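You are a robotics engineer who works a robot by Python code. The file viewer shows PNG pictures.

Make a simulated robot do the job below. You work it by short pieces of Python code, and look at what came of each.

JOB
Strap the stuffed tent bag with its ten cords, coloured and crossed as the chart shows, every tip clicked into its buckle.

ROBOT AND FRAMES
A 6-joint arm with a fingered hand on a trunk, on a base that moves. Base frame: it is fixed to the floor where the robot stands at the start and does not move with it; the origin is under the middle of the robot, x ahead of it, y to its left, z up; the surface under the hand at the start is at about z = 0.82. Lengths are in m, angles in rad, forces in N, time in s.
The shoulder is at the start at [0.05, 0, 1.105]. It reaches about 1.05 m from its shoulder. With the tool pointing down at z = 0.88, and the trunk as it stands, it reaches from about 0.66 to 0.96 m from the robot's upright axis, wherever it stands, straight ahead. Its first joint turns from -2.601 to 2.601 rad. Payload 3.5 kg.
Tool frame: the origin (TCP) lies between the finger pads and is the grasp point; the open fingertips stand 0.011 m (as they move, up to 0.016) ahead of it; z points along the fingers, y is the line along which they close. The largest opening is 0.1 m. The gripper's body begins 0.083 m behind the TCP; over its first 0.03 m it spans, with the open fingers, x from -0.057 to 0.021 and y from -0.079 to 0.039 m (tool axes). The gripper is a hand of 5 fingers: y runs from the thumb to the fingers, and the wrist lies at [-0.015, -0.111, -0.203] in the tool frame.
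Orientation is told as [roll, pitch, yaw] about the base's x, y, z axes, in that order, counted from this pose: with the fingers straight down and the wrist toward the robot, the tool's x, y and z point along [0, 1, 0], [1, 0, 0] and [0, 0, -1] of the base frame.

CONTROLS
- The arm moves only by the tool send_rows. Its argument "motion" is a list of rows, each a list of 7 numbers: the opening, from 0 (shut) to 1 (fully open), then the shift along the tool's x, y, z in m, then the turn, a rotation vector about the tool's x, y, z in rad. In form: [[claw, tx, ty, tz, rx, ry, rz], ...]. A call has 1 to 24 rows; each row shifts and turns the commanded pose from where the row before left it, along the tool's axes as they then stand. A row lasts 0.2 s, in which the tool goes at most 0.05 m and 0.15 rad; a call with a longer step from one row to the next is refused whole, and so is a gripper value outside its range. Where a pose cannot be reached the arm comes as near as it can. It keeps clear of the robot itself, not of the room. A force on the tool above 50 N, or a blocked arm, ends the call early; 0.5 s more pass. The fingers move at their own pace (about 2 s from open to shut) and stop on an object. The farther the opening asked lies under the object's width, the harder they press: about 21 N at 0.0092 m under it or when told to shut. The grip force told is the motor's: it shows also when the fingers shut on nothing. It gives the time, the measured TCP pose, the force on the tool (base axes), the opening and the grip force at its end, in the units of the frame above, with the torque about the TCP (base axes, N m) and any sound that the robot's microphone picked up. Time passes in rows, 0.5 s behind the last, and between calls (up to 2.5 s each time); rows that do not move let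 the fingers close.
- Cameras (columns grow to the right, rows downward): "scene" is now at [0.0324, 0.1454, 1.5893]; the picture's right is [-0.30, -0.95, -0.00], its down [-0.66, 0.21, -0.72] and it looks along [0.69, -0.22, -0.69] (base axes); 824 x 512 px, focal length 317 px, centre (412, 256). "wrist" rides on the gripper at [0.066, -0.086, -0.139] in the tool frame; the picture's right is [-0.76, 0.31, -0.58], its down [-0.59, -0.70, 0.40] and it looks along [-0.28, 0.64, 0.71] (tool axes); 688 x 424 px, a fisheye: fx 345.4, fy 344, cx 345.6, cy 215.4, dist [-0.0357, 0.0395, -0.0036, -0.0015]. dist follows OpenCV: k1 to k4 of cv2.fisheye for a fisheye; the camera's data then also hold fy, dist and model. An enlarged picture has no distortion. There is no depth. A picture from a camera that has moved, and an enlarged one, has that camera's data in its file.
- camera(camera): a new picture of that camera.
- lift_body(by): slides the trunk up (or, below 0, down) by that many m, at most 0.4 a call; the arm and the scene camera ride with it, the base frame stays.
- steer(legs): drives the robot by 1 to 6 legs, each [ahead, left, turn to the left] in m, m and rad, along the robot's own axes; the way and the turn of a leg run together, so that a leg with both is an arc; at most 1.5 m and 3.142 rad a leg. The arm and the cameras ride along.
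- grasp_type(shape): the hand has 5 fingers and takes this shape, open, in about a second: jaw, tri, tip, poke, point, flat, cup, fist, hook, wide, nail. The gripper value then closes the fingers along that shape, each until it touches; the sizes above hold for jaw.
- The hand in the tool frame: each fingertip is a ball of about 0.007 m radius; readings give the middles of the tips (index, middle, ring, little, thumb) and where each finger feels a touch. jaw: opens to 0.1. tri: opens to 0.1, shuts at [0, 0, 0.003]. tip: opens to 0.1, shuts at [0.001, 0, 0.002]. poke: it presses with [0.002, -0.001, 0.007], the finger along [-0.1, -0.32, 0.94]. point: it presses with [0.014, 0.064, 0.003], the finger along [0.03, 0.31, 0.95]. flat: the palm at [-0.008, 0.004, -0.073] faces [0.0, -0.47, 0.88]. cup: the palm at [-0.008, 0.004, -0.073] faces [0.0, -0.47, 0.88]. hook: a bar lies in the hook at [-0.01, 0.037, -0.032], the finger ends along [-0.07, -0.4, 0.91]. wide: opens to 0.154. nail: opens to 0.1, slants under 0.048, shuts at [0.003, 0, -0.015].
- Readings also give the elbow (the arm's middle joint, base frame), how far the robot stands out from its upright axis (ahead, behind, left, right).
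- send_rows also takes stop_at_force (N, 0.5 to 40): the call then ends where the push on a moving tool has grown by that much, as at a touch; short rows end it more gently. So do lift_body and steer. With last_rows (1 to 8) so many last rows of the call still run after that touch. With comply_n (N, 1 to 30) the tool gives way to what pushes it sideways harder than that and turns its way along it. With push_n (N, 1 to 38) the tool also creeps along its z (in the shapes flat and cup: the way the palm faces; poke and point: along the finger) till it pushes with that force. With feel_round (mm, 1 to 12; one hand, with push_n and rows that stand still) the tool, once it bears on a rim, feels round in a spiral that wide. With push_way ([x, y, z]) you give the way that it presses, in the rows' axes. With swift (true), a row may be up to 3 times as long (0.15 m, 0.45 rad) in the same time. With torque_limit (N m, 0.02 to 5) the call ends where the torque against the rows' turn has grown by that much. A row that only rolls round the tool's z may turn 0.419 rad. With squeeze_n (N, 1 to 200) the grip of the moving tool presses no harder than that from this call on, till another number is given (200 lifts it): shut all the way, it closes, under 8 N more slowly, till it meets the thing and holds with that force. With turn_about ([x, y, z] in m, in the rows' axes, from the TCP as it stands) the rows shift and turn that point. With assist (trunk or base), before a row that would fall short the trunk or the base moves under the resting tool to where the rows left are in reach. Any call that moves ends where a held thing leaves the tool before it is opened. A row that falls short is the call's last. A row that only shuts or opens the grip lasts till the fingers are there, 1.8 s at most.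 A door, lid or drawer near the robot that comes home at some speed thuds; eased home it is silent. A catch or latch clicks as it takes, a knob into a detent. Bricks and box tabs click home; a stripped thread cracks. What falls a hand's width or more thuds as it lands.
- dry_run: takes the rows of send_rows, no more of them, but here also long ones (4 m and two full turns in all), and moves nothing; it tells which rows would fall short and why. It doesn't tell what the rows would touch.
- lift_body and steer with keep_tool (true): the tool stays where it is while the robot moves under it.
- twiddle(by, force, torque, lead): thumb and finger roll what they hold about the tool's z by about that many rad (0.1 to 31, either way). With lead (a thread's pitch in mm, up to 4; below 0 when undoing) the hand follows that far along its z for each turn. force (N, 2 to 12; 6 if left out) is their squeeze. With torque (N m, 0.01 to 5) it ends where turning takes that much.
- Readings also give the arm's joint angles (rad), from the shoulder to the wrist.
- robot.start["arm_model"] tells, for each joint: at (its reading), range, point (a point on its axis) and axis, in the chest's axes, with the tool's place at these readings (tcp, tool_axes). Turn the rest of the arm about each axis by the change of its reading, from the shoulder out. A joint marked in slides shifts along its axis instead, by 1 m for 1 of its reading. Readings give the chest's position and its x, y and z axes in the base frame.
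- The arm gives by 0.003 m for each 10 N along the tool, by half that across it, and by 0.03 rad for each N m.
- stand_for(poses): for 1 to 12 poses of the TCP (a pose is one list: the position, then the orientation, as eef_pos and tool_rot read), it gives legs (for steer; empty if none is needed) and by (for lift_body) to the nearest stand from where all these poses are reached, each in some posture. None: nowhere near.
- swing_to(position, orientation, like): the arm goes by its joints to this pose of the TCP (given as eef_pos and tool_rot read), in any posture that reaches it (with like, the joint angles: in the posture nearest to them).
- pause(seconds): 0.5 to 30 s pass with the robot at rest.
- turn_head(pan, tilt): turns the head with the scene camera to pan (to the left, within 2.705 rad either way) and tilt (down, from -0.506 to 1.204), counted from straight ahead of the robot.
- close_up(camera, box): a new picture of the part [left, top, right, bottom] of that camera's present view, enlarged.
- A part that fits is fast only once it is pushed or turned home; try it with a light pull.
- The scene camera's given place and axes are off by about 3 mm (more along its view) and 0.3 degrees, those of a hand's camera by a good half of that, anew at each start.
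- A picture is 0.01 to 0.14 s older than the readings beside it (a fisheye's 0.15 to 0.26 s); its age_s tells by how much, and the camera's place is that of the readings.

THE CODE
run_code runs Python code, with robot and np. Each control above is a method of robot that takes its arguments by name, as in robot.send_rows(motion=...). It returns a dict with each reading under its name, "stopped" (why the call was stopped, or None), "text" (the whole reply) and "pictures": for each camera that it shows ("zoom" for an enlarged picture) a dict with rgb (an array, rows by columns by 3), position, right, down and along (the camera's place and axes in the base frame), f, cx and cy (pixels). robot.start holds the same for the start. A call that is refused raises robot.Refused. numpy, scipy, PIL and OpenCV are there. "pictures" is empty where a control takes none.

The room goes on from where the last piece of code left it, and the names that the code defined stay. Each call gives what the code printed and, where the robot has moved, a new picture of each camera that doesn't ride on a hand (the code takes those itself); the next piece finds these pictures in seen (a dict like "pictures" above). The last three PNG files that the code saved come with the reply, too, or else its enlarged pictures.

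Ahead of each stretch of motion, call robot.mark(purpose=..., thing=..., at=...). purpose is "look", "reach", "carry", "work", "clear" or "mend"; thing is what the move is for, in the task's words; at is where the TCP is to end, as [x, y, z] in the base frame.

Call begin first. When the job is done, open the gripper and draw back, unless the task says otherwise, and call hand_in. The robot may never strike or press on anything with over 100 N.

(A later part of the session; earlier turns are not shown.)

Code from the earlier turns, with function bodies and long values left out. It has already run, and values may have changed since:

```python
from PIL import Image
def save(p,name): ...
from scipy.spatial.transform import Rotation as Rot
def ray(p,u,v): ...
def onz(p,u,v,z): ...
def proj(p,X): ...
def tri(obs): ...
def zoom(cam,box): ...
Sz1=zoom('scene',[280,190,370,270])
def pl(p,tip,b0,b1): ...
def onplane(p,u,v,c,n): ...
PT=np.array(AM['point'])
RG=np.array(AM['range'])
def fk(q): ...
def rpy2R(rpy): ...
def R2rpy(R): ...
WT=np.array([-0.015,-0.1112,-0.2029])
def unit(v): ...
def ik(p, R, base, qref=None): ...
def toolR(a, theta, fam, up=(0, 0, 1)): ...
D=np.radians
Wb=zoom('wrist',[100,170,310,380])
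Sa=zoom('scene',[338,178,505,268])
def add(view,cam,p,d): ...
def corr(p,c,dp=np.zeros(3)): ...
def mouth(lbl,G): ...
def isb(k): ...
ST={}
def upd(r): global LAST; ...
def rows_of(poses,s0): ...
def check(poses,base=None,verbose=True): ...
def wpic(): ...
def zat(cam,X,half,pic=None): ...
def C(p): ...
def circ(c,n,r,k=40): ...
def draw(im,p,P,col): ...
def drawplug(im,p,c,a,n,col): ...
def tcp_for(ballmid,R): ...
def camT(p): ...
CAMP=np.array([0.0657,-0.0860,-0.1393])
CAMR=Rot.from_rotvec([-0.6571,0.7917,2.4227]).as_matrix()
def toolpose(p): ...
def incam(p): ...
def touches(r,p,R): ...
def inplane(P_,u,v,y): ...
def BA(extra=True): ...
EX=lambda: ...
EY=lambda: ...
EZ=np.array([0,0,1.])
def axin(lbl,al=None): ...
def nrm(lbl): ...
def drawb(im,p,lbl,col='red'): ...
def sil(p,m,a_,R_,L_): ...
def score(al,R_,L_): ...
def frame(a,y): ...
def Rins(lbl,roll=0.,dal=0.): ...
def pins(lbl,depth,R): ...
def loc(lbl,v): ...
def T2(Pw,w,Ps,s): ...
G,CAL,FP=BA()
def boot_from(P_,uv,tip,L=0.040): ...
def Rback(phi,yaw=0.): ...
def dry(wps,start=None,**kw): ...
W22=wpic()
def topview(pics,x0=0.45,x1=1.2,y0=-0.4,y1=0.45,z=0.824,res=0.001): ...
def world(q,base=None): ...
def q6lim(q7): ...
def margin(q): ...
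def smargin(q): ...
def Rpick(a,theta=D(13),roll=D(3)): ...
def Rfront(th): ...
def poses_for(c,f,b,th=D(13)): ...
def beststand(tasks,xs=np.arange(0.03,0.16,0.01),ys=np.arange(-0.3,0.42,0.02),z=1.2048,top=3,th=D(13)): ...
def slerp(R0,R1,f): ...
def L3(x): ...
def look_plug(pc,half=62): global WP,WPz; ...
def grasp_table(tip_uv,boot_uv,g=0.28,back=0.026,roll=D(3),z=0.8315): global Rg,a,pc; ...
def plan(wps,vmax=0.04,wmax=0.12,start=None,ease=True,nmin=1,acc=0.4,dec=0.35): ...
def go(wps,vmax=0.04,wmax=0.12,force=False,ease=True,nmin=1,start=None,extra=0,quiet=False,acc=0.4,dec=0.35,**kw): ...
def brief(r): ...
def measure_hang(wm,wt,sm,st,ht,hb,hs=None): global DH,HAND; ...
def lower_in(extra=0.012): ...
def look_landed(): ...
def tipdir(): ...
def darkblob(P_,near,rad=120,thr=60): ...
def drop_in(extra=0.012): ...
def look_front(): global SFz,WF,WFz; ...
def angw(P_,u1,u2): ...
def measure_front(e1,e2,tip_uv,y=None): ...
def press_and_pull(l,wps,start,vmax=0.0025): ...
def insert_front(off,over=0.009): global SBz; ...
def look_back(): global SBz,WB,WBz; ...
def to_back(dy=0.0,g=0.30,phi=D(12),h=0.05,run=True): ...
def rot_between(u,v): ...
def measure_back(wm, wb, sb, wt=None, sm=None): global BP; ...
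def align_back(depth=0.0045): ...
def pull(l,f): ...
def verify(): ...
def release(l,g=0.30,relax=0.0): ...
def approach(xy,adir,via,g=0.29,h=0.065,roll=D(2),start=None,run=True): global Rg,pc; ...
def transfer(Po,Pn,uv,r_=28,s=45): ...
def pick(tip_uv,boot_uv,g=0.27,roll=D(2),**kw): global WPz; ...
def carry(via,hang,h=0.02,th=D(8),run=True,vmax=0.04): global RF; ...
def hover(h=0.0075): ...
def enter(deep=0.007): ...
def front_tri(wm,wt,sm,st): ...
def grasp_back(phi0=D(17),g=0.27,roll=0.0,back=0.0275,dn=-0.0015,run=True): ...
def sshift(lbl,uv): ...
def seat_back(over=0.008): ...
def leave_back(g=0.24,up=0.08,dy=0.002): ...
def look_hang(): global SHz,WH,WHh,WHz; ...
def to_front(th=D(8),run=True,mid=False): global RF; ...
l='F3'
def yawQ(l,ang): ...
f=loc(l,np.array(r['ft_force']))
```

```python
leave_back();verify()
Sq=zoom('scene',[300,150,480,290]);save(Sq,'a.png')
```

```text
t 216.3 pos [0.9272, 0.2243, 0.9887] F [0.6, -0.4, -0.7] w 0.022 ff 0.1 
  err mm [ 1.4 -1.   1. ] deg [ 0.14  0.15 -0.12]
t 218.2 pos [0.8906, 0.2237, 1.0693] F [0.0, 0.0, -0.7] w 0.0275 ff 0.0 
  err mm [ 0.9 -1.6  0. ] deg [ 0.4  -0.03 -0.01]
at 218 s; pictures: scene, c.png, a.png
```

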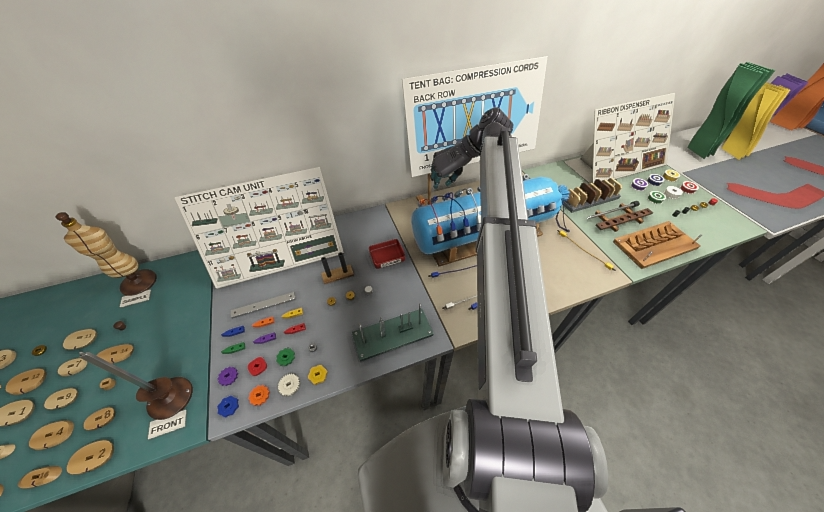

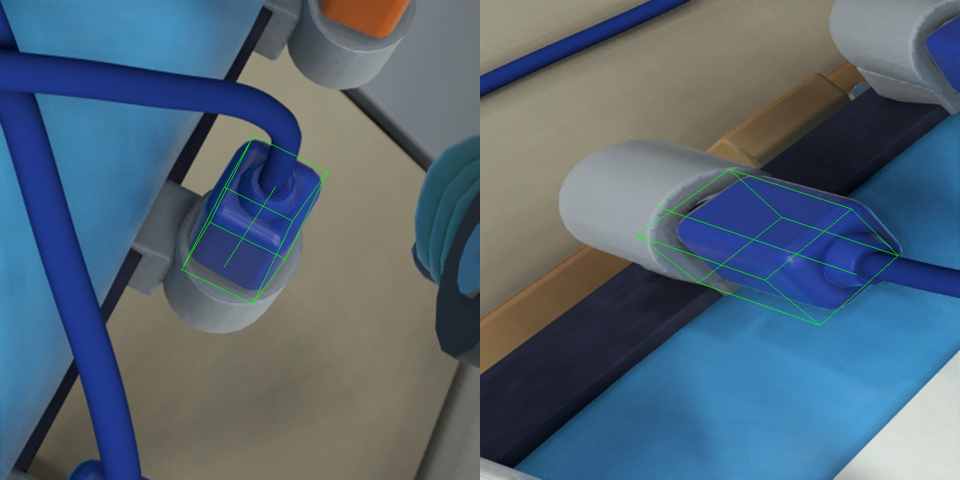

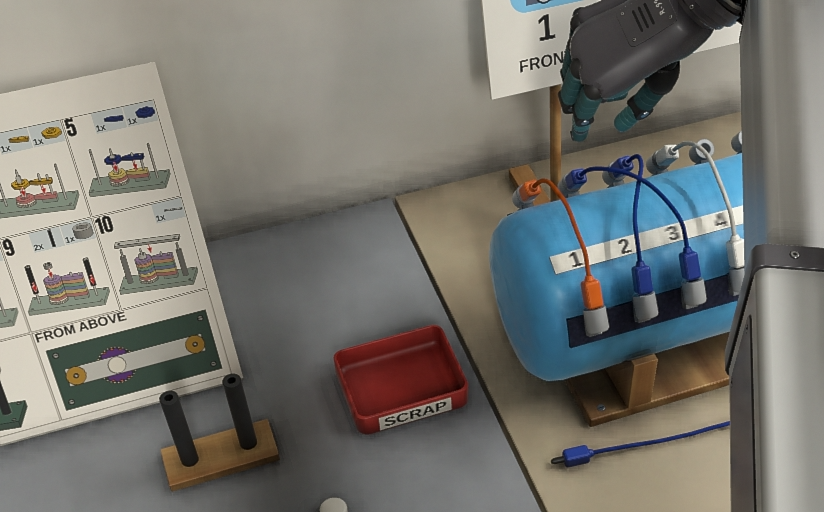

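```python
cs=C(Sq)
print('bin',[onz(cs,*q,0.85).round(3) for q in [(334,352),(439,326),(466,382),(356,416)]])
print('stitch bottom',onz(cs,243,375,0.82),'table back',onz(cs,395,198,0.82),onz(cs,210,240,0.82),'foot',onz(cs,510,170,0.83),onz(cs,530,165,0.83))
print('foot R',onz(C(Wb),566,250,0.83),onz(C(Wb),615,139,0.83),onz(C(Wb),634,151,0.83),'pole base',onz(C(Wb),579,242,0.83))
HS=np.array([[0,0.022,0.003,.007],[0,0.028,-0.015,.008],[0,0.036,-0.035,.011],[0,0.033,-0.058,.01],[0,0.026,-0.082,.014],
 [-0.018,0.028,-0.033,.011],[-0.036,0.026,-0.038,.011],[-0.049,0.02,-0.048,.01],[-0.01,-0.012,-0.033,.008],[-0.033,-0.015,-0.047,.008],[-0.02,0.026,-0.08,.014],[-0.045,0.02,-0.08,.013],
 [0,-0.024,0.002,.009],[0,-0.038,-0.014,.012],[0.002,-0.046,-0.03,.011],[0.003,-0.052,-0.05,.016],[0,-0.05,-0.085,.024],
 [0,-0.01,-0.11,.022],[-0.035,-0.01,-0.11,.022],[0,-0.045,-0.13,.024],[-0.033,-0.045,-0.13,.024],[-0.015,-0.072,-0.151,.038],[-0.015,-0.111,-0.203,.05],[0.069,-0.093,-0.147,.022],[0.04,-0.09,-0.15,.015]])
def bagf(P):
    d=P-np.array([G[0],G[1],0.918]);return d@EX(),d@EY(),d[:,2]
def seg(P,a,b):
    a=np.array(a,float);b=np.array(b,float);t=np.clip((P-a)@(b-a)/((b-a)@(b-a)),0,1);return np.linalg.norm(P-a-t[:,None]*(b-a),axis=1)
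CH0=np.array([1.0194,0.2707,1.0183]);CHu=unit(np.array([1.0352,-0.2183,1.0183])-CH0);CHv=unit([0.082,0.004,0.285])
def boxd(P,lo,hi):
    q=np.maximum(np.array(lo)-P,P-np.array(hi));return np.linalg.norm(np.maximum(q,0),axis=1)+np.minimum(q.max(1),0)
def envd(P):
    x,y,z=bagf(P);r=np.hypot(x,z);o={}
    yy=np.clip(y,-0.225,0.25);left=np.hypot(np.maximum(r-0.06,0),np.maximum(y-0.24,0))-0.02
    o['bag']=np.where(y>0,left,np.hypot(r,np.minimum(y+0.225,0))-0.08)
    o['neck']=np.hypot(r,y-np.clip(y,-0.345,-0.3))-0.033
    yb=y-np.clip(y,-0.2066,0.2066);o['buckles']=np.sqrt((np.abs(x)-0.081)**2+(z-0.047)**2+yb**2)-0.015
    o['arches']=np.where(True,np.hypot(np.maximum(np.hypot(x,z-0.03)-0.088,0),np.maximum(np.maximum(y-0.215,ARCHMIN-y),0)),0)+np.where(z<0.04,1,0)
    d=P-CH0;u=np.clip(d@CHu,0,0.49);v=np.clip(d@CHv,0,0.297);o['chart']=np.linalg.norm(d-u[:,None]*CHu-v[:,None]*CHv,axis=1)-0.003
    o['poles']=np.minimum(seg(P,(1.03,0.218,0.82),(1.033,0.205,1.05)),seg(P,(1.048,-0.147,0.82),(1.042,-0.15,1.05)))-0.007
    o['wall']=0.285-x
    o['table']=P[:,2]-0.82+np.where(P[:,0]<0.45,1,0)
    o['bin']=boxd(P,(0.76,0.36,0.82),(0.87,0.48,0.855));o['stitch']=boxd(P,(0.86,0.56,0.82),(1.05,1.0,1.1))
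    return o
ARCHMIN=0.06
def clearance(p,R,base=None,skip=('table',),full=False):
    base=base or ST['base'];P=p+HS[:,:3]@R.T;rad=HS[:,3];w=p+R@WT;sh=np.array([base[0]+0.05,base[1],base[3]]);f=unit(sh-w)
    P=np.vstack([P,[w+f*s for s in (0.05,0.1,0.15,0.2,0.3)]]);rad=np.r_[rad,0.048,0.055,0.065,0.07,0.075]
    o=envd(P);d={k:((v-rad).min(),int((v-rad).argmin())) for k,v in o.items()}
    tb=(o['table']-rad);tb[[0,12,13]]=1;d['table']=(tb.min(),int(tb.argmin()))
    k=min(d,key=lambda k:d[k][0]);return (d if full else (round(d[k][0],4),k,d[k][1]))
print(clearance(*ST['cmd'][:2]))
strip=np.array([[x,y,0.826] for x in (0.955,0.975,0.995) for y in np.arange(-0.1,0.31,0.05)])
W0m=dict(W22)
def visible(p,R,P):
    cam=dict(W22);cam['position']=p+R@CAMP;cam['right'],cam['down'],cam['along']=(R@CAMR).T
    uv=proj(cam,P);ok=(uv[:,0]>25)&(uv[:,1]>10)&(uv[:,1]<414)&((uv[:,0]<295)|((uv[:,1]<135)&(uv[:,0]<600)))
    for s in np.linspace(0.05,0.95,19):
        Q=P+(cam['position']-P)*s;o=envd(Q);ok&=(o['bag']>0)&(o['chart']>0.004)
    return ok
res=[];R0=ST['cmd'][1];rng=np.random.default_rng(0)
for i in range(6000):
    p=rng.uniform([0.88,0.2,0.98],[1.06,0.44,1.15]);rpy=rng.uniform([-0.6,-0.5,-1.4],[0.6,0.5,0.3]);R=rpy2R(rpy)
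    q=ik(p,R,ST['base'],ST['q'])
    if smargin(q)<0.01: continue
    c=clearance(p,R)
    if c[0]<0.025: continue
    res.append((visible(p,R,strip).mean().round(2),round(Rot.from_matrix(R0.T@R).magnitude(),2),p.round(3),rpy.round(2),c))
res.sort(key=lambda t:-t[0]+0.25*t[1])
for t in res[:8]: print(t)
```

```text
bin [array([0.905, 0.476, 0.85 ]), array([0.908, 0.371, 0.85 ]), array([0.832, 0.366, 0.85 ]), array([0.823, 0.473, 0.85 ])]
stitch bottom [0.9286 0.5637 0.82  ] table back [1.1372 0.3601 0.82  ] [1.1295 0.5669 0.82  ] foot [1.134  0.2268 0.83  ] [1.1357 0.2026 0.83  ]
foot R [ 1.0368 -0.1444  0.83  ] [ 1.1578 -0.1303  0.83  ] [ 1.1595 -0.1512  0.83  ] pole base [ 1.0496 -0.1504  0.83  ]
(np.float64(0.0263), 'arches', 12)
(np.float64(1.0), 2.04, array([0.995, 0.407, 1.107]), array([-0.59, -0.35, -0.33]), (np.float64(0.0324), 'stitch', 23))
(np.float64(1.0), 2.08, array([0.971, 0.202, 1.141]), array([-0.49,  0.13, -0.45]), (np.float64(0.0349), 'chart', 2))
(np.float64(1.0), 2.18, array([0.978, 0.289, 1.083]), array([-0.58, -0.34, -0.48]), (np.float64(0.0309), 'chart', 2))
(np.float64(1.0), 2.24, array([1.006, 0.301, 1.146]), array([-0.59, -0.46, -0.51]), (np.float64(0.0277), 'chart', 0))
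(np.float64(1.0), 2.3, array([0.997, 0.341, 1.15 ]), array([-0.42, -0.3 , -0.64]), (np.float64(0.06), 'chart', 0))
(np.float64(0.93), 2.03, array([0.99 , 0.325, 1.113]), array([-0.47, -0.35, -0.35]), (np.float64(0.0476), 'chart', 0))
(np.float64(0.96), 2.17, array([0.979, 0.275, 1.106]), array([-0.44, -0.31, -0.5 ]), (np.float64(0.033), 'chart', 2))
(np.float64(1.0), 2.33, array([0.964, 0.211, 1.086]), array([-0.58,  0.04, -0.69]), (np.float64(0.0255), 'chart', 4))
at 218 s; pictures: none, as the robot has not moved
```

```python
def pathclear(wps,start=None,base=None,**kw):
    poses,_=plan(wps,start=start or ST['cmd'],**kw);c=[(clearance(p,R,base),i) for i,(p,R,g) in enumerate(poses)];print('clearance',min(c,key=lambda t:t[0][0]));check(poses,base);return poses
RL=rpy2R([-0.5,-0.28,-0.35]);pL=np.array([0.985,0.32,1.11]);R0=ST['cmd'][1]
wps=[((0.90,0.27,1.10),slerp(R0,RL,0.45),0.28),(pL,RL,0.28)]
pathclear(wps);print(dry(wps,start=ST['cmd']).split('\n')[0],visible(pL,RL,strip).mean())
```

```text
clearance ((np.float64(0.0281), 'arches', 12), 0)
rows 19 margins [2.162 0.717 9.    0.1   1.973 0.373 0.942] max jump 0.23
every row is in reach 0.9259259259259259
at 218 s; pictures: scene
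```

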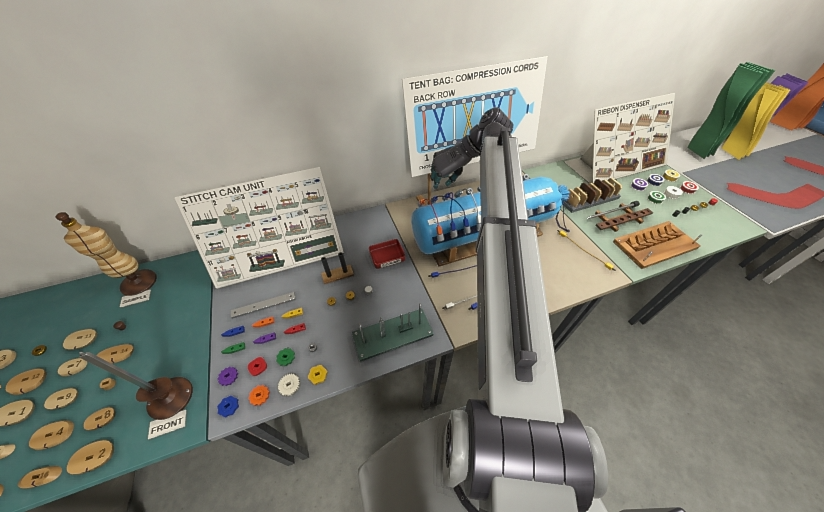

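```python
robot.mark(purpose='look',thing='orange cord behind the bag',at=L3(pL))
r=go(wps,start=ST['cmd'],quiet=True)
WL=wpic();save(WL,'a.png');WLz=zat('wrist',np.array([0.98,0.08,0.83]),110,WL);save(WLz,'b.png')
Image.fromarray(topview([WL],x0=0.85,x1=1.2)[0]).save('c.png')
```

```text
t 222.9 pos [0.9846, 0.3195, 1.1108] F [-0.4, -0.4, -0.9] w 0.026 ff 0.2 
  err mm [-0.4 -0.5  0.8] deg [-0.1   0.04  0.14]
at 223 s; pictures: scene, a.png, b.png, c.png
```

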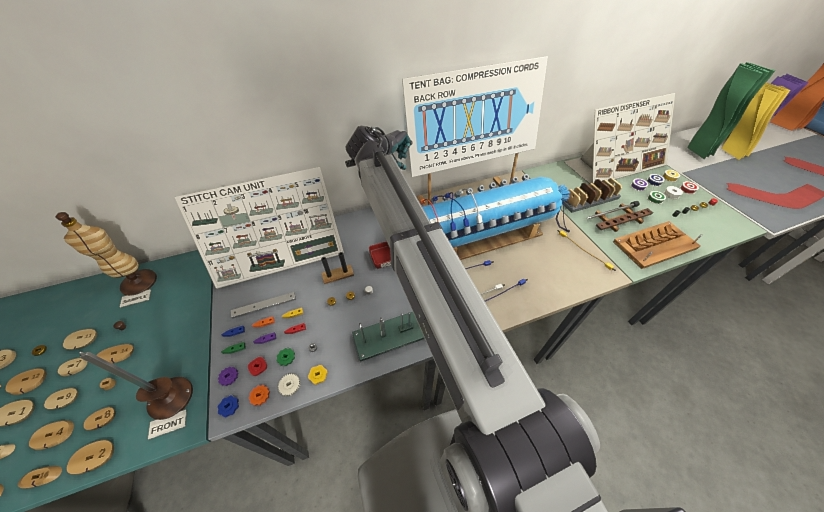

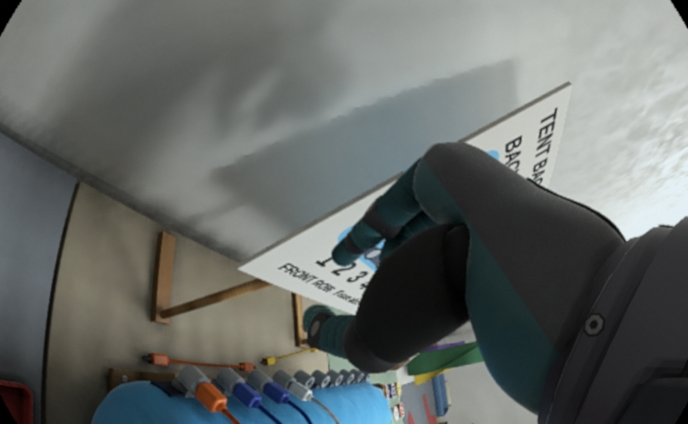

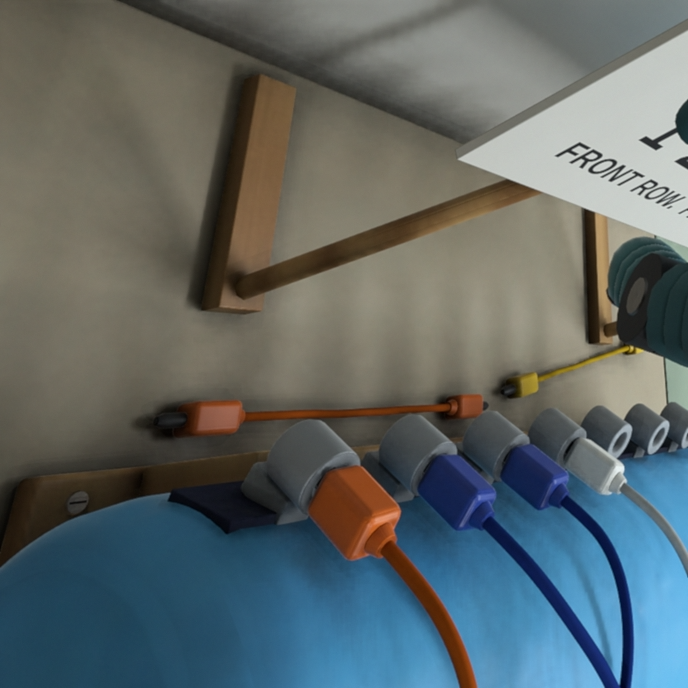

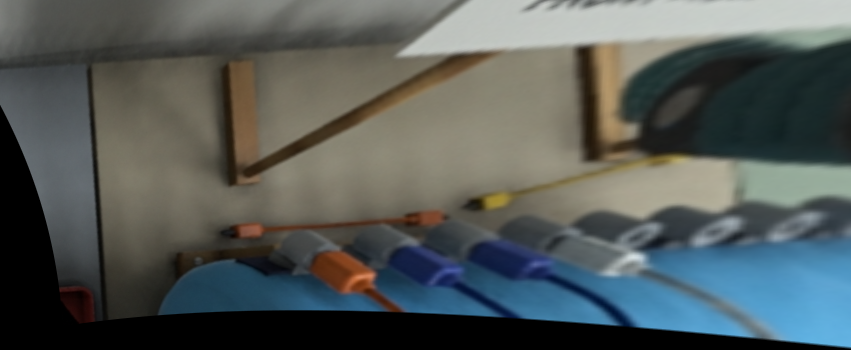

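```python
WL2=zat('wrist',np.array([0.985,0.22,0.83]),62,WL);save(WL2,'a.png')
c=C(WLz)
print('tip',onz(c,155,423,0.826),'boot',onz(c,247,416,0.826),'right tip',onz(c,487,405,0.826))
print('yellow left tip',onz(c,503,391,0.826),onz(c,542,379,0.826),'right',onz(c,628,350,0.826))
print('plate corner',onz(c,30,476,0.832),onz(c,270,452,0.832),'foot',onz(c,218,310,0.83),onz(c,264,311,0.83),'pole',onz(c,243,286,0.83))
print('chart corner',tri([(c,456,152),(C(Sq),491,99)]),'pole top',tri([(c,525,188),(C(Sq),554,88)]))
for a_,b_,c_ in [((361,475),(204,441),(632,361)),((408,465),(239,433),(655,355))]: print('cradle',tri([(C(Sz1),*a_),(C(Sa),*b_),(C(Sq),*c_)]))
im=Image.fromarray(WL['rgb']).resize((1376,848));cw=dict(C(WL));cw.update(f=2*cw['f'],fy=2*cw['fy'],cx=2*cw['cx']+.5,cy=2*cw['cy']+.5)
ctr=np.array([G[0],G[1],0.918])
for yy,rr in ((0.24,0.08),(0.26,0.06)): draw(im,cw,circ(ctr+yy*EY(),EY(),rr),'red')
p,R=toolpose(WL)
for s in HS[:17]: draw(im,cw,circ(p+R@s[:3],p+R@s[:3]-cw['position'],s[3]),'lime')
im.save('b.png')
im=Image.fromarray(Sq['rgb'])
for yy,rr in ((0.24,0.08),(0.26,0.06)): draw(im,C(Sq),circ(ctr+yy*EY(),EY(),rr),'red')
p,R=np.array([0.8906,0.2237,1.0693]),Rback(D(20))
for s in HS: draw(im,C(Sq),circ(p+R@s[:3],p+R@s[:3]-Sq['position'],s[3]),'lime')
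im.save('c.png')
```

```text
tip [0.9662 0.23   0.826 ] boot [0.9702 0.1864 0.826 ] right tip [0.9827 0.0034 0.826 ]
yellow left tip [ 0.9923 -0.0138  0.826 ] [ 1.0034 -0.0624  0.826 ] right [ 1.0381 -0.2056  0.826 ]
plate corner [0.9475 0.2751 0.832 ] [0.9548 0.175  0.832 ] foot [1.0134 0.2166 0.83  ] [1.0164 0.1922 0.83  ] pole [1.026  0.2066 0.83  ]
chart corner (array([1.0287, 0.2808, 1.0124]), [0.0008883941048339236, 0.0008883941048340154]) pole top (array([1.0401, 0.2144, 0.9985]), [0.0027829235219227126, 0.0027829235219228483])
cradle (array([0.7786, 0.2252, 0.8912]), [0.00024275089054235795, 0.00027336165976861866, 0.00016195718344539137])
cradle (array([0.7789, 0.2025, 0.891 ]), [0.00018586951321993204, 0.00040294392758593987, 0.0002246377219604062])
at 223 s; pictures: a.png, b.png, c.png
```

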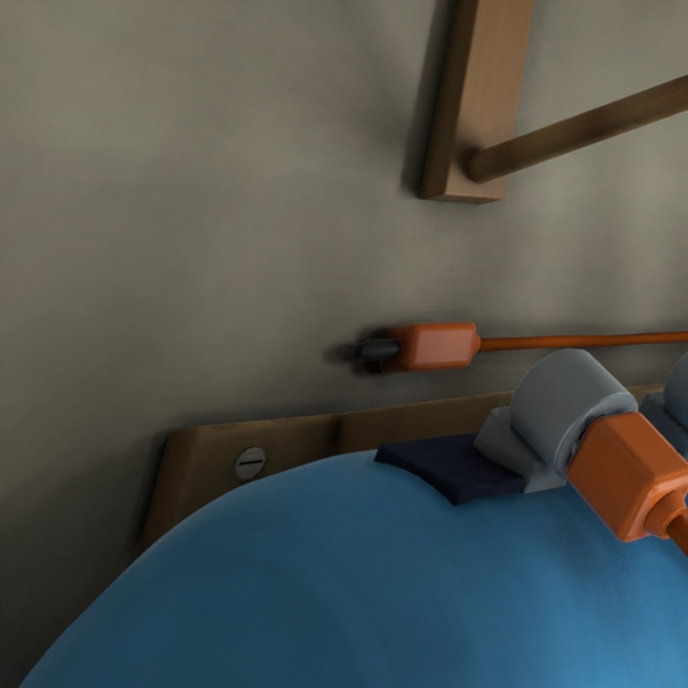

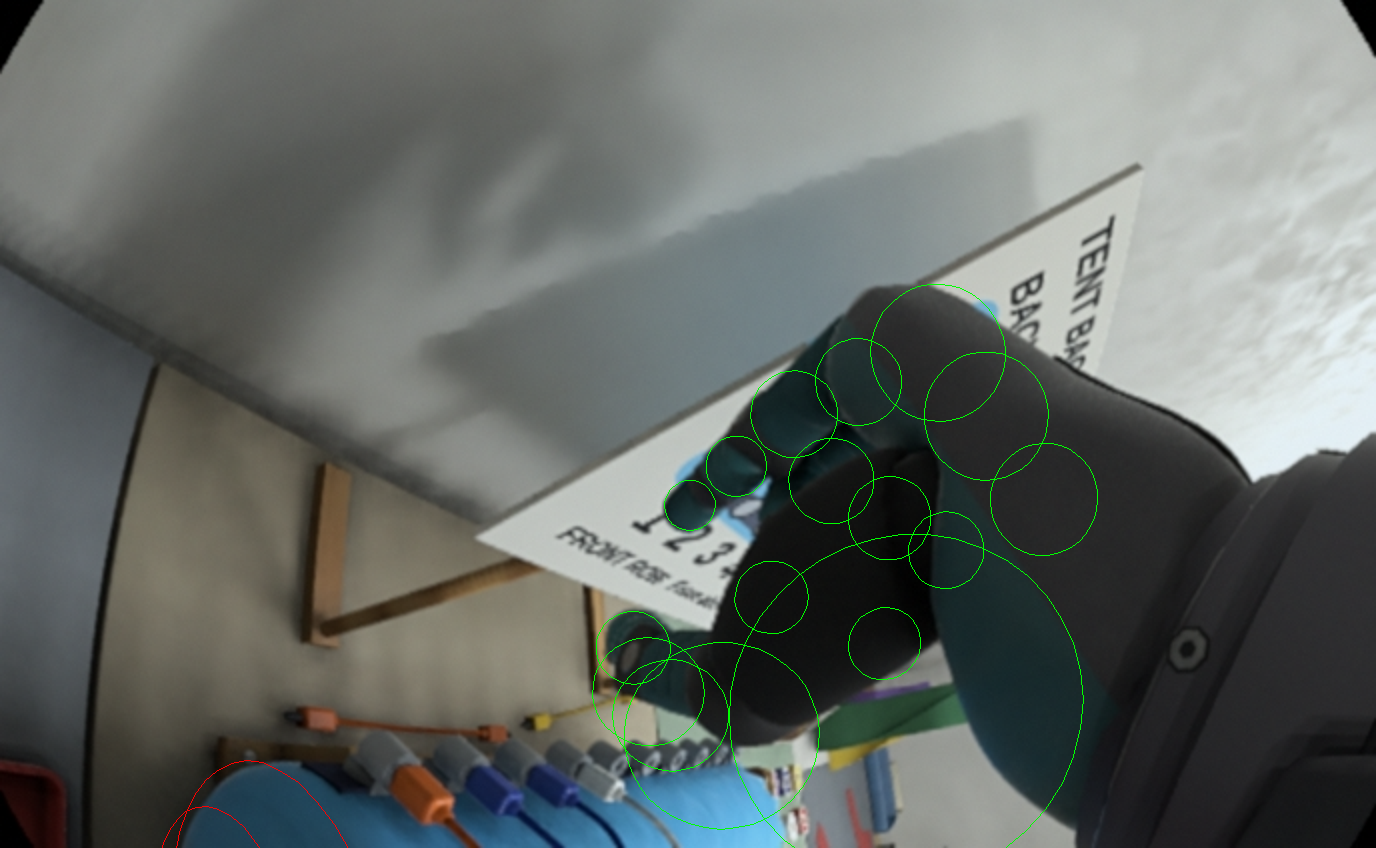

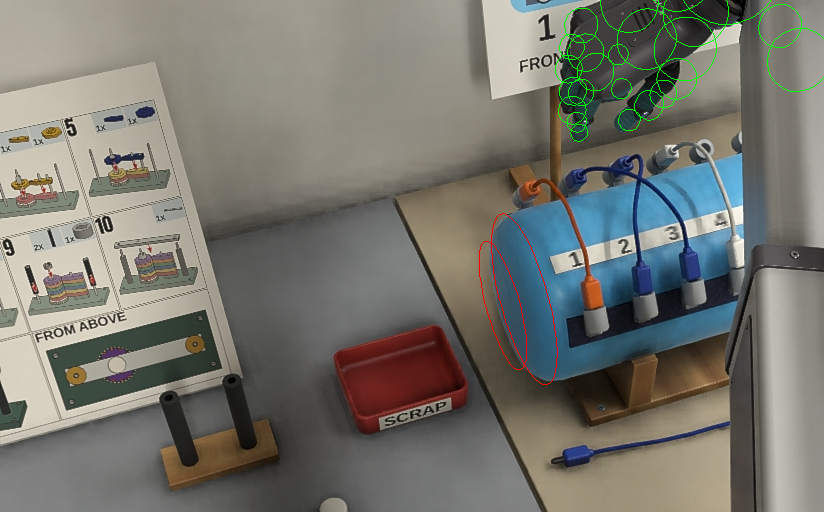

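```python
CH0=np.array([1.026,0.279,1.012]);CHu=unit(np.array([1.0524,-0.218,1.012])-CH0)
_envd0=envd
def envd(P):
    o=_envd0(P);x,y,z=bagf(P);L=np.stack([x,y,P[:,2]],1)
    o['poles']=np.minimum(seg(P,(1.027,0.207,0.82),(1.04,0.214,1.03)),seg(P,(1.05,-0.15,0.82),(1.058,-0.152,1.03)))-0.008
    o['plate']=boxd(L,(-0.091,-0.22,0.8),(0.091,0.207,0.832))
    o['cradle']=np.minimum(boxd(L,(-0.083,0.143,0.82),(0.083,0.168,0.892)),boxd(L,(-0.083,-0.185,0.82),(0.083,-0.16,0.892)))
    o['feet']=np.minimum(boxd(P,(1.013,0.192,0.8),(1.14,0.226,0.832)),boxd(P,(1.036,-0.165,0.8),(1.16,-0.13,0.832)))
    o['bin']=boxd(P,(0.82,0.362,0.82),(0.912,0.48,0.855));o['stitch']=boxd(P,(0.92,0.56,0.82),(1.1,1.0,1.1))
    return o
HS_tip=HS.copy()
HS_tip[12:17]=[[0,-0.024,0.002,.009],[0,-0.033,-0.012,.011],[0.0,-0.040,-0.028,.010],[0.002,-0.046,-0.046,.014],[0,-0.042,-0.08,.022]]
HS_pt=HS_tip.copy()
HS_pt[:4]=[[0.0135,0.062,-0.003,.007],[0.012,0.055,-0.024,.008],[0.011,0.047,-0.047,.011],[0.008,0.038,-0.065,.011]]
HS_pt[12:16]=[[0,-0.005,-0.02,.009],[0.004,-0.022,-0.028,.011],[0.004,-0.032,-0.038,.011],[0.004,-0.04,-0.052,.014]]
def clr(p,R,base,H):
    P=p+H[:,:3]@R.T;rad=H[:,3];w=p+R@WT;sh=np.array([base[0]+0.05,base[1],base[3]]);f=unit(sh-w)
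    P=np.vstack([P,[w+f*s for s in (0.05,0.1,0.15,0.2,0.3)]]);rad=np.r_[rad,0.048,0.055,0.065,0.07,0.075]
    o=envd(P);best=(9,)
    for k,v in o.items():
        d=v-rad
        if k in('table','plate'): d[0]=1
        i=int(d.argmin())
        if d[i]<best[0]: best=(round(float(d[i]),4),k,i)
    return best
def search_pt(ball,base,n=4000,seed=0,H=HS_pt):
    rng=np.random.default_rng(seed);res=[]
    def ev(rv):
        R=Rot.from_rotvec(rv).as_matrix();p=ball-R@H[0,:3];q=ik(p,R,base,ST['q']);c=clr(p,R,base,H);return min(c[0],smargin(q)+0.01),c,p,R,q
    for R in Rot.random(n,random_state=seed).as_matrix():
        d=R@unit([0.03,0.31,0.95])
        if d[2]>-0.3 or d[1]>0.1: continue
        rv=Rot.from_matrix(R).as_rotvec();res.append((ev(rv)[0],rv))
    res.sort(key=lambda t:-t[0]);out=[]
    for s,rv in res[:6]:
        for k in range(250):
            r2=(Rot.from_rotvec(rng.normal(0,0.12*(1-k/270),3))*Rot.from_rotvec(rv)).as_rotvec();s2=ev(r2)[0]
            if s2>s: s,rv=s2,r2
        s,c,p,R,q=ev(rv);out.append((round(s,4),c,R2rpy(R).round(2),(R@unit([0.03,0.31,0.95])).round(2),(p+R@WT).round(3),q.round(2)))
    return sorted(out,key=lambda t:-t[0])
ball=np.array([0.9675,0.212,0.8385])
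for base in [ST['base'],(0.133,0.3935,0,1.05),(0.18,0.3935,0,1.05)]:
    print(base)
    for t in search_pt(ball,base)[:3]: print('  ',t)
```

```text
(0.1329, 0.395, np.float64(0.0001999999973333334), 1.2057)
   (0.0103, (0.0103, 'bag', 23), array([ 2.19,  1.44, -2.29]), array([ 0.16, -0.96, -0.23]), array([0.964, 0.429, 0.992]), array([-0.04,  1.3 ,  0.  ,  0.33, -1.04, -1.34, -1.53]))
   (0.0081, (0.0081, 'cradle', 2), array([0.72, 1.11, 2.79]), array([ 0.23, -0.78, -0.58]), array([0.982, 0.37 , 1.052]), array([ 0.03,  1.38,  0.  ,  0.33, -0.65, -1.33, -2.09]))
   (np.float64(0.0079), (0.008, 'arches', 23), array([0.74, 1.11, 2.81]), array([ 0.23, -0.78, -0.58]), array([0.982, 0.372, 1.051]), array([ 0.03,  1.38,  0.  ,  0.33, -0.66, -1.33, -2.09]))
(0.133, 0.3935, 0, 1.05)
   (0.0145, (0.0145, 'plate', 1), array([0.86, 1.32, 2.66]), array([ 0.11, -0.89, -0.45]), array([0.99 , 0.391, 1.034]), array([ 0.  ,  1.55,  0.  ,  0.33, -0.78, -1.52, -1.87]))
   (0.0143, (0.0143, 'plate', 1), array([0.93, 1.29, 2.76]), array([ 0.12, -0.88, -0.45]), array([0.99 , 0.393, 1.032]), array([ 0.  ,  1.55,  0.  ,  0.33, -0.78, -1.52, -1.91]))
   (np.float64(0.0142), (0.0143, 'plate', 1), array([0.92, 1.28, 2.76]), array([ 0.12, -0.88, -0.45]), array([0.991, 0.393, 1.032]), array([ 0.  ,  1.55,  0.  ,  0.33, -0.78, -1.52, -1.92]))
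(0.18, 0.3935, 0, 1.05)
   (0.0167, (0.0167, 'cradle', 0), array([0.82, 1.37, 2.42]), array([-0.07, -0.9 , -0.43]), array([1.019, 0.388, 1.031]), array([ 0.01,  1.55,  0.  ,  0.31, -0.79, -1.63, -1.68]))
   (0.0167, (0.0167, 'cradle', 0), array([0.78, 1.35, 2.41]), array([-0.04, -0.89, -0.45]), array([1.015, 0.386, 1.034]), array([ 0.01,  1.55,  0.  ,  0.3 , -0.78, -1.61, -1.72]))
   (0.0167, (0.0167, 'cradle', 0), array([0.77, 1.36, 2.38]), array([-0.05, -0.9 , -0.44]), array([1.015, 0.386, 1.034]), array([ 0.01,  1.55,  0.  ,  0.31, -0.78, -1.61, -1.7 ]))
at 223 s; pictures: none, as the robot has not moved
```

```python
FD=unit([0.03,0.31,0.95]);DORS=unit(np.array([0,1.,0])-FD*FD[1])
def search_pt(ball,base,n=9000,seed=0,H=HS_pt,fd=FD,dmax=0.1,top=5,sy=1):
    rng=np.random.default_rng(seed);res=[];dors=unit(np.array([0,1.,0])-fd*fd[1])
    def ev(rv):
        R=Rot.from_rotvec(rv).as_matrix();p=ball-R@H[0,:3];q=ik(p,R,base,ST['q']);c=clr(p,R,base,H);dn=-R[2]@dors
        return min(c[0],smargin(q)+0.01)-0.1*max(dn-dmax,0),c,p,R,q,dn
    for R in Rot.random(n,random_state=seed).as_matrix():
        d=R@fd
        if d[2]>-0.25 or sy*d[1]>0.2 or -R[2]@dors>dmax+0.1: continue
        rv=Rot.from_matrix(R).as_rotvec();res.append((ev(rv)[0],rv))
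    res.sort(key=lambda t:-t[0]);out=[]
    for s,rv in res[:top]:
        for k in range(220):
            r2=(Rot.from_rotvec(rng.normal(0,0.12*(1-k/240),3))*Rot.from_rotvec(rv)).as_rotvec();s2=ev(r2)[0]
            if s2>s: s,rv=s2,r2
        s,c,p,R,q,dn=ev(rv);out.append((round(float(s),4),c,R2rpy(R).round(3),'finger',(R@fd).round(2),'x',R[:,0].round(2),'dors',round(float(dn),2),'wrist',(p+R@WT).round(3),q.round(2)))
    return sorted(out,key=lambda t:-t[0])
for base in [ST['base'],(0.133,0.3935,0,1.05),(0.19,0.3935,0,1.05)]:
    print(base)
    for t in search_pt(ball,base)[:3]: print('  ',*t)
```

```text
(0.1329, 0.395, np.float64(0.0001999999973333334), 1.2057)
   -0.0006 (-0.0006, 'bag', 4) [ 0.783  0.27  -2.503] finger [ 0.31 -0.63 -0.71] x [ 0.27 -0.68  0.68] dors 0.05 wrist [0.979 0.422 1.002] [-0.03  1.32  0.    0.34 -0.8  -1.43  3.07]
   -0.0007 (-0.0007, 'bag', 4) [ 0.828  0.208 -2.451] finger [ 0.32 -0.67 -0.67] x [ 0.31 -0.62  0.72] dors -0.0 wrist [0.974 0.433 0.986] [-0.05  1.3   0.    0.34 -0.87 -1.42  3.06]
   -0.0008 (-0.0008, 'bag', 4) [ 0.724  0.283 -2.515] finger [ 0.3  -0.59 -0.75] x [ 0.29 -0.72  0.64] dors 0.05 wrist [0.982 0.413 1.013] [-0.02  1.33  0.    0.34 -0.74 -1.43  3.02]
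(0.133, 0.3935, 0, 1.05)
   0.0046 (0.0046, 'table', 6) [ 0.767  0.17  -2.519] finger [ 0.24 -0.67 -0.71] x [ 0.32 -0.65  0.68] dors -0.05 wrist [0.996 0.429 0.99 ] [-0.04  1.5   0.    0.34 -0.83 -1.63  2.89]
   0.0046 (0.0046, 'cradle', 2) [ 0.747  0.17  -2.515] finger [ 0.24 -0.65 -0.72] x [ 0.34 -0.66  0.67] dors -0.06 wrist [0.997 0.426 0.993] [-0.04  1.5   0.    0.34 -0.81 -1.63  2.88]
   0.0044 (0.0044, 'table', 7) [ 0.831  0.27  -2.598] finger [ 0.26 -0.69 -0.68] x [ 0.18 -0.68  0.71] dors 0.06 wrist [0.998 0.426 0.994] [-0.04  1.5   0.    0.34 -0.82 -1.62  3.04]
(0.19, 0.3935, 0, 1.05)
   0.0132 (0.0132, 'cradle', 2) [ 0.515  0.058 -2.606] finger [ 0.03 -0.56 -0.83] x [ 0.42 -0.76  0.49] dors -0.21 wrist [1.045 0.402 1.008] [-0.01  1.52  0.    0.33 -0.7  -1.82  2.73]
   0.0119 (0.0119, 'bag', 9) [-1.217  0.119 -1.057] finger [-0.64 -0.66 -0.39] x [ 0.25  0.27 -0.93] dors -0.0 wrist [1.043 0.439 0.954] [-0.06  1.45  0.    0.33 -1.13 -1.96  0.41]
   0.0117 (0.0119, 'bag', 9) [-1.213  0.12  -1.06 ] finger [-0.64 -0.66 -0.4 ] x [ 0.25  0.27 -0.93] dors -0.0 wrist [1.044 0.439 0.955] [-0.06  1.45  0.    0.33 -1.13 -1.96  0.42]
at 223 s; pictures: none, as the robot has not moved
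```

```python
HS_cl=HS_tip.copy()
HS_cl[:3]=[[0,0.015,0.003,.007],[0,0.022,-0.015,.008],[0,0.031,-0.035,.011]]
HS_cl[12:16]=[[0,-0.010,0.002,.009],[0,-0.022,-0.010,.011],[0,-0.032,-0.026,.010],[0.002,-0.040,-0.044,.014]]
def pinchR(tilt,yaw,lean,b=(1,0,0)):
    # closing axis: b turned by yaw about z, index side lowered by tilt; lean turns the hand about that axis
    b=Rot.from_euler('z',yaw).apply(unit(b));y=b*np.cos(tilt)-EZ*np.sin(tilt);z0=unit(-EZ-y*(-EZ@y));x0=np.cross(y,z0)
    z=z0*np.cos(lean)+x0*np.sin(lean);return np.stack([np.cross(y,z),y,z],1)
def clr2(p,R,base,H,ign=(0,12),full=False):
    P=p+H[:,:3]@R.T;rad=H[:,3];w=p+R@WT;sh=np.array([base[0]+0.05,base[1],base[3]]);f=unit(sh-w)
    P=np.vstack([P,[w+f*s for s in (0.05,0.1,0.15,0.2,0.3)]]);rad=np.r_[rad,0.048,0.055,0.065,0.07,0.075]
    o=envd(P);al=[]
    for k,v in o.items():
        d=v-rad
        if k in('table','plate'): d[list(ign)]=1
        i=int(d.argmin());al.append((round(float(d[i]),4),k,i))
    al.sort();return al[:5] if full else al[0]
for base in [ST['base'],(0.16,0.3935,0,1.2),(0.16,0.3935,0,1.05)]:
    res=[]
    for tilt in (25,30,35,40):
        for yaw in range(-20,45,5):
            for lean in range(-85,-25,5):
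                R=pinchR(D(tilt),D(yaw),D(lean));idx=np.array([0.9815,0.212,0.828]);idx[1]+=0.011*np.sin(D(yaw));p=idx-R@HS_cl[0,:3]
                q=ik(p,R,base,ST['q']);c=clr2(p,R,base,HS_cl);res.append((round(min(c[0],smargin(q)+0.005),4),tilt,yaw,lean,c,(p+R@WT).round(3),q.round(2)))
    res.sort(key=lambda t:-t[0]);print(base)
    for t in res[:5]: print('  ',*t)
```

```text
(0.1329, 0.395, np.float64(0.0001999999973333334), 1.2057)
   0.0018 40 5 -55 (0.0018, 'cradle', 14) [0.955 0.371 1.009] [ 0.03  1.32  0.    0.32 -0.77 -1.14 -0.48]
   0.0013 40 0 -60 (0.0013, 'table', 2) [0.959 0.383 0.998] [ 0.02  1.31  0.    0.32 -0.84 -1.17 -0.42]
   0.0007 30 -10 -65 (0.0007, 'cradle', 14) [0.955 0.398 0.978] [-0.    1.28  0.    0.32 -0.99 -1.18 -0.14]
   0.0005 35 -5 -65 (0.0005, 'cradle', 14) [0.952 0.395 0.983] [ 0.    1.29  0.    0.32 -0.95 -1.16 -0.28]
   0.0004 40 5 -60 (0.0004, 'cradle', 14) [0.945 0.381 0.998] [ 0.02  1.3   0.    0.31 -0.84 -1.1  -0.48]
(0.16, 0.3935, 0, 1.2)
   0.0018 40 5 -55 (0.0018, 'cradle', 14) [0.955 0.371 1.009] [ 0.03  1.32  0.    0.29 -0.77 -1.14 -0.47]
   0.0013 40 0 -60 (0.0013, 'table', 2) [0.959 0.383 0.998] [ 0.01  1.31  0.    0.3  -0.84 -1.17 -0.41]
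   0.0007 30 -10 -65 (0.0007, 'cradle', 14) [0.955 0.398 0.978] [-0.01  1.28  0.    0.3  -0.99 -1.18 -0.14]
   0.0005 35 -5 -65 (0.0005, 'cradle', 14) [0.952 0.395 0.983] [-0.    1.29  0.    0.29 -0.95 -1.16 -0.28]
   0.0004 40 5 -60 (0.0004, 'cradle', 14) [0.945 0.381 0.998] [ 0.02  1.3   0.    0.28 -0.84 -1.1  -0.47]
(0.16, 0.3935, 0, 1.05)
   0.0018 40 5 -55 (0.0018, 'cradle', 14) [0.955 0.371 1.009] [ 0.03  1.52  0.    0.27 -0.72 -1.28 -0.62]
   0.0013 40 0 -60 (0.0013, 'table', 2) [0.959 0.383 0.998] [ 0.01  1.5   0.    0.27 -0.79 -1.31 -0.56]
   0.0007 30 -10 -65 (0.0007, 'cradle', 14) [0.955 0.398 0.978] [-0.01  1.47  0.    0.27 -0.94 -1.29 -0.31]
   0.0005 35 -5 -65 (0.0005, 'cradle', 14) [0.952 0.395 0.983] [-0.    1.48  0.    0.26 -0.9  -1.28 -0.44]
   0.0004 40 5 -60 (0.0004, 'cradle', 14) [0.945 0.381 0.998] [ 0.02  1.5   0.    0.26 -0.78 -1.24 -0.63]
at 223 s; pictures: none, as the robot has not moved
```

```python
import inspect, types
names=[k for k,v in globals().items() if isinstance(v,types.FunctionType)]
print(names)
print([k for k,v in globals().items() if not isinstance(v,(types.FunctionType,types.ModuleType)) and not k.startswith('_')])
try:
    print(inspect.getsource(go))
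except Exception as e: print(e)
sc=robot.camera(camera='scene')['pictures']['scene']
wr=robot.camera(camera='wrist')['pictures']['wrist']
from PIL import Image
Image.fromarray(sc['rgb']).save('a.png'); Image.fromarray(wr['rgb']).save('b.png')
```

```text
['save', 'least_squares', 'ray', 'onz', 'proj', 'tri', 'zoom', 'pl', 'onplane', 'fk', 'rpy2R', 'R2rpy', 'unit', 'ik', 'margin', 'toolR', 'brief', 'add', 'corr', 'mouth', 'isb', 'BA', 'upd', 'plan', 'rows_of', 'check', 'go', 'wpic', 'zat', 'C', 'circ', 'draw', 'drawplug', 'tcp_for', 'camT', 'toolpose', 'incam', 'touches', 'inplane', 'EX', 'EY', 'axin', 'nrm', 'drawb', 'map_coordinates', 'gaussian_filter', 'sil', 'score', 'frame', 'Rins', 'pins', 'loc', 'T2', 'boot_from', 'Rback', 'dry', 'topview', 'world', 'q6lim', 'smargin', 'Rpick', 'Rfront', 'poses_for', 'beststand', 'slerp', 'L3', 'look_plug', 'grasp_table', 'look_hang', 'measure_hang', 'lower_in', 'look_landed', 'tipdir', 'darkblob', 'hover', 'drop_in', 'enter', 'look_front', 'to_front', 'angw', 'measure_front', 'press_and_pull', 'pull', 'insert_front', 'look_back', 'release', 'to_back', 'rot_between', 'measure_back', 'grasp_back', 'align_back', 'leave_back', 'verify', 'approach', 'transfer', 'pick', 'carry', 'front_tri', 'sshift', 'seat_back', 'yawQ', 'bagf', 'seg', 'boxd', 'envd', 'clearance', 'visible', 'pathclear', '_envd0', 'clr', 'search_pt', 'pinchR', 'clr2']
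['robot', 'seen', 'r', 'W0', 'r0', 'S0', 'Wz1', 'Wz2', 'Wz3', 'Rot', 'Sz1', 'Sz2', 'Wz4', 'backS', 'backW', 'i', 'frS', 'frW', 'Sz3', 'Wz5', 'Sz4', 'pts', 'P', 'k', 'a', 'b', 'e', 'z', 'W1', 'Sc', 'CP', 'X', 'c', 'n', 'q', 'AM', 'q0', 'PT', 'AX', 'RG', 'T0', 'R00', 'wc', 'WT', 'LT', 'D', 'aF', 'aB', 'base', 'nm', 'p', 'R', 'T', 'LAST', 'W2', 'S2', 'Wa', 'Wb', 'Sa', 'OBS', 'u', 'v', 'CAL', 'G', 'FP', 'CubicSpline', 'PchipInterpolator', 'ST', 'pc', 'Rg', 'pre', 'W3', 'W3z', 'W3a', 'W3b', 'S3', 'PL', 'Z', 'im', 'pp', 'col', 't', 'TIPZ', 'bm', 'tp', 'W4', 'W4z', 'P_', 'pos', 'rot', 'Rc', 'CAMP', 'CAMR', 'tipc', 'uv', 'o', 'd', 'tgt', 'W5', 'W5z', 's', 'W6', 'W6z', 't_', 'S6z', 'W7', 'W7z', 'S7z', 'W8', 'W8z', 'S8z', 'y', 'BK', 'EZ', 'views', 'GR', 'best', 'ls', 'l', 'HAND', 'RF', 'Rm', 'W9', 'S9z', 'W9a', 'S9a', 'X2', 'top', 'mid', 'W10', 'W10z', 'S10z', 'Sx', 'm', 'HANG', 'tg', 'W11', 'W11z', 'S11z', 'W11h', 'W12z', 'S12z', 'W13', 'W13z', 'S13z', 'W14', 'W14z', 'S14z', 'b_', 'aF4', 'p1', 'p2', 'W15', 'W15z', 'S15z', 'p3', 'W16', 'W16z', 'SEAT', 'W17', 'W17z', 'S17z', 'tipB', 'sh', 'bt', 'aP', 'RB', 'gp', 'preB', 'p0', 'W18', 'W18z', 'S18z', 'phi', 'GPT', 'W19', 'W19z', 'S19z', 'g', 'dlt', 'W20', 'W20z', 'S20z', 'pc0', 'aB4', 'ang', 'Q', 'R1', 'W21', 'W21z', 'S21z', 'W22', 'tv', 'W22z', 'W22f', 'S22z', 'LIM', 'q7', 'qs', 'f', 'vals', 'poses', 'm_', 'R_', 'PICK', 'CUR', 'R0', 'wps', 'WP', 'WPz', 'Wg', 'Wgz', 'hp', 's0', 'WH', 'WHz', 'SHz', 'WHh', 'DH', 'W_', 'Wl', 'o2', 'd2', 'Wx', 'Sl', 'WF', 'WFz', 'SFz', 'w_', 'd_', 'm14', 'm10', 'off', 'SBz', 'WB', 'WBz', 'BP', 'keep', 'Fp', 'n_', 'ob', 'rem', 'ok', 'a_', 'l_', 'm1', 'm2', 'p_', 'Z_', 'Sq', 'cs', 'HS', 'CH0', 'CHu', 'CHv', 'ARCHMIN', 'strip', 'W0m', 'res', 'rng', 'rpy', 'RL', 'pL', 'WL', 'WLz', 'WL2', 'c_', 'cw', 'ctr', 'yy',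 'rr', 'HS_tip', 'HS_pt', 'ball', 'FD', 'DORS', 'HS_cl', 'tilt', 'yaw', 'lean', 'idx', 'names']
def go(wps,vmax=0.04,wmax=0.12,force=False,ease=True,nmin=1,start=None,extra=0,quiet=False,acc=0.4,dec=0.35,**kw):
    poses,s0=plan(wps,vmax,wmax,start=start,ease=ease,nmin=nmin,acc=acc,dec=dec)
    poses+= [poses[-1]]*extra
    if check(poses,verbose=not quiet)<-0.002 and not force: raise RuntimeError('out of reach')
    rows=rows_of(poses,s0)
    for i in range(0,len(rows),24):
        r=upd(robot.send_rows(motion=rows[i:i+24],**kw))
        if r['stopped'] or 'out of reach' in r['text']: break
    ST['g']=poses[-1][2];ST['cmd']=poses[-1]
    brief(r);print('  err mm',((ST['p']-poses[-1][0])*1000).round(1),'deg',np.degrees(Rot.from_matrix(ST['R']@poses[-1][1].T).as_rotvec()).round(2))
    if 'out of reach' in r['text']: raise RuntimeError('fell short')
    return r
at 223 s; pictures: a.png, b.png
```

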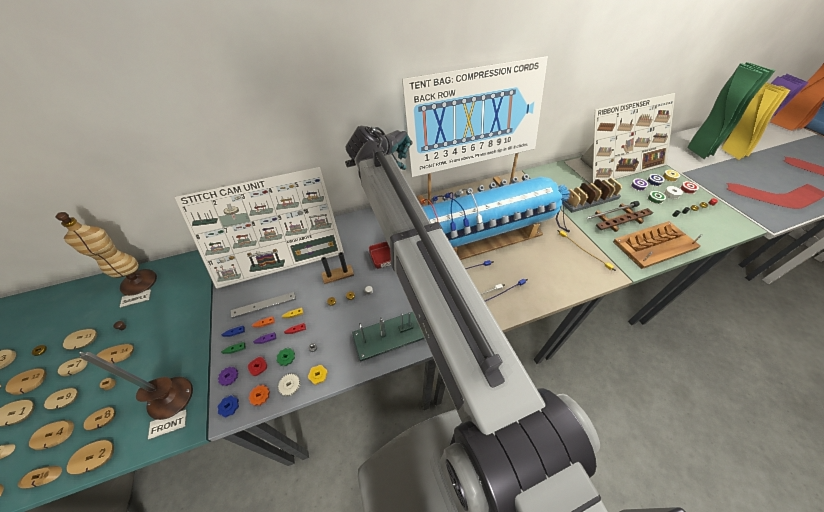

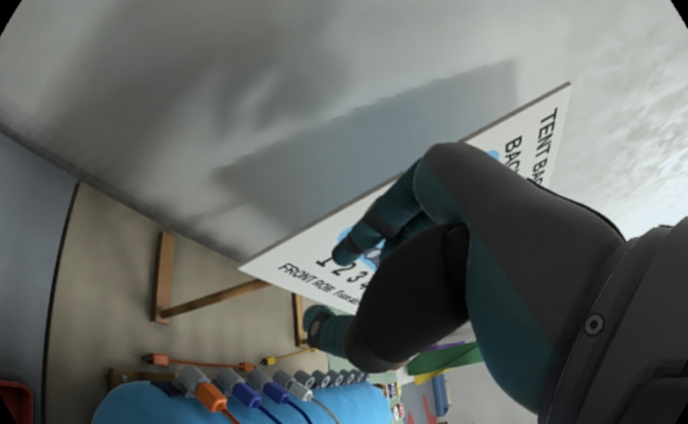

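```python
WL=wpic()
Za=zat('wrist',np.array([0.968,0.2,0.826]),55,WL);save(Za,'a.png')
Zb=zat('wrist',np.array([0.985,0.0,0.826]),55,WL);save(Zb,'b.png')
Zc=zoom('wrist',[60,200,420,424]);save(Zc,'c.png')
print(HS_tip)
print(HS_cl)
print(WT,PT,RG, CAMP)
```

```text
[[ 0.     0.022  0.003  0.007]
 [ 0.     0.028 -0.015  0.008]
 [ 0.     0.036 -0.035  0.011]
 [ 0.     0.033 -0.058  0.01 ]
 [ 0.     0.026 -0.082  0.014]
 [-0.018  0.028 -0.033  0.011]
 [-0.036  0.026 -0.038  0.011]
 [-0.049  0.02  -0.048  0.01 ]
 [-0.01  -0.012 -0.033  0.008]
 [-0.033 -0.015 -0.047  0.008]
 [-0.02   0.026 -0.08   0.014]
 [-0.045  0.02  -0.08   0.013]
 [ 0.    -0.024  0.002  0.009]
 [ 0.    -0.033 -0.012  0.011]
 [ 0.    -0.04  -0.028  0.01 ]
 [ 0.002 -0.046 -0.046  0.014]
 [ 0.    -0.042 -0.08   0.022]
 [ 0.    -0.01  -0.11   0.022]
 [-0.035 -0.01  -0.11   0.022]
 [ 0.    -0.045 -0.13   0.024]
 [-0.033 -0.045 -0.13   0.024]
 [-0.015 -0.072 -0.151  0.038]
 [-0.015 -0.111 -0.203  0.05 ]
 [ 0.069 -0.093 -0.147  0.022]
 [ 0.04  -0.09  -0.15   0.015]]
[[ 0.     0.015  0.003  0.007]
 [ 0.     0.022 -0.015  0.008]
 [ 0.     0.031 -0.035  0.011]
 [ 0.     0.033 -0.058  0.01 ]
 [ 0.     0.026 -0.082  0.014]
 [-0.018  0.028 -0.033  0.011]
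 [-0.036  0.026 -0.038  0.011]
 [-0.049  0.02  -0.048  0.01 ]
 [-0.01  -0.012 -0.033  0.008]
 [-0.033 -0.015 -0.047  0.008]
 [-0.02   0.026 -0.08   0.014]
 [-0.045  0.02  -0.08   0.013]
 [ 0.    -0.01   0.002  0.009]
 [ 0.    -0.022 -0.01   0.011]
 [ 0.    -0.032 -0.026  0.01 ]
 [ 0.002 -0.04  -0.044  0.014]
 [ 0.    -0.042 -0.08   0.022]
 [ 0.    -0.01  -0.11   0.022]
 [-0.035 -0.01  -0.11   0.022]
 [ 0.    -0.045 -0.13   0.024]
 [-0.033 -0.045 -0.13   0.024]
 [-0.015 -0.072 -0.151  0.038]
 [-0.015 -0.111 -0.203  0.05 ]
 [ 0.069 -0.093 -0.147  0.022]
 [ 0.04  -0.09  -0.15   0.015]]
[-0.015  -0.1112 -0.2029] [[ 0.0506  0.     -0.1297]
 [ 0.0507 -0.0001  0.0003]
 [ 0.3386 -0.1503  0.1556]
 [ 0.5041 -0.2367  0.2448]
 [ 0.5041 -0.2367  0.2448]
 [ 0.5841 -0.2784  0.2879]
 [ 0.6232 -0.2784  0.236 ]] [[-2.5656  2.5656]
 [ 0.6632  2.4085]
 [ 0.      0.    ]
 [ 0.      0.3316]
 [-2.8623  2.8623]
 [-2.0071  2.0071]
 [-3.002   3.002 ]] [ 0.0657 -0.086  -0.1393]
at 223 s; pictures: a.png, b.png, c.png
```

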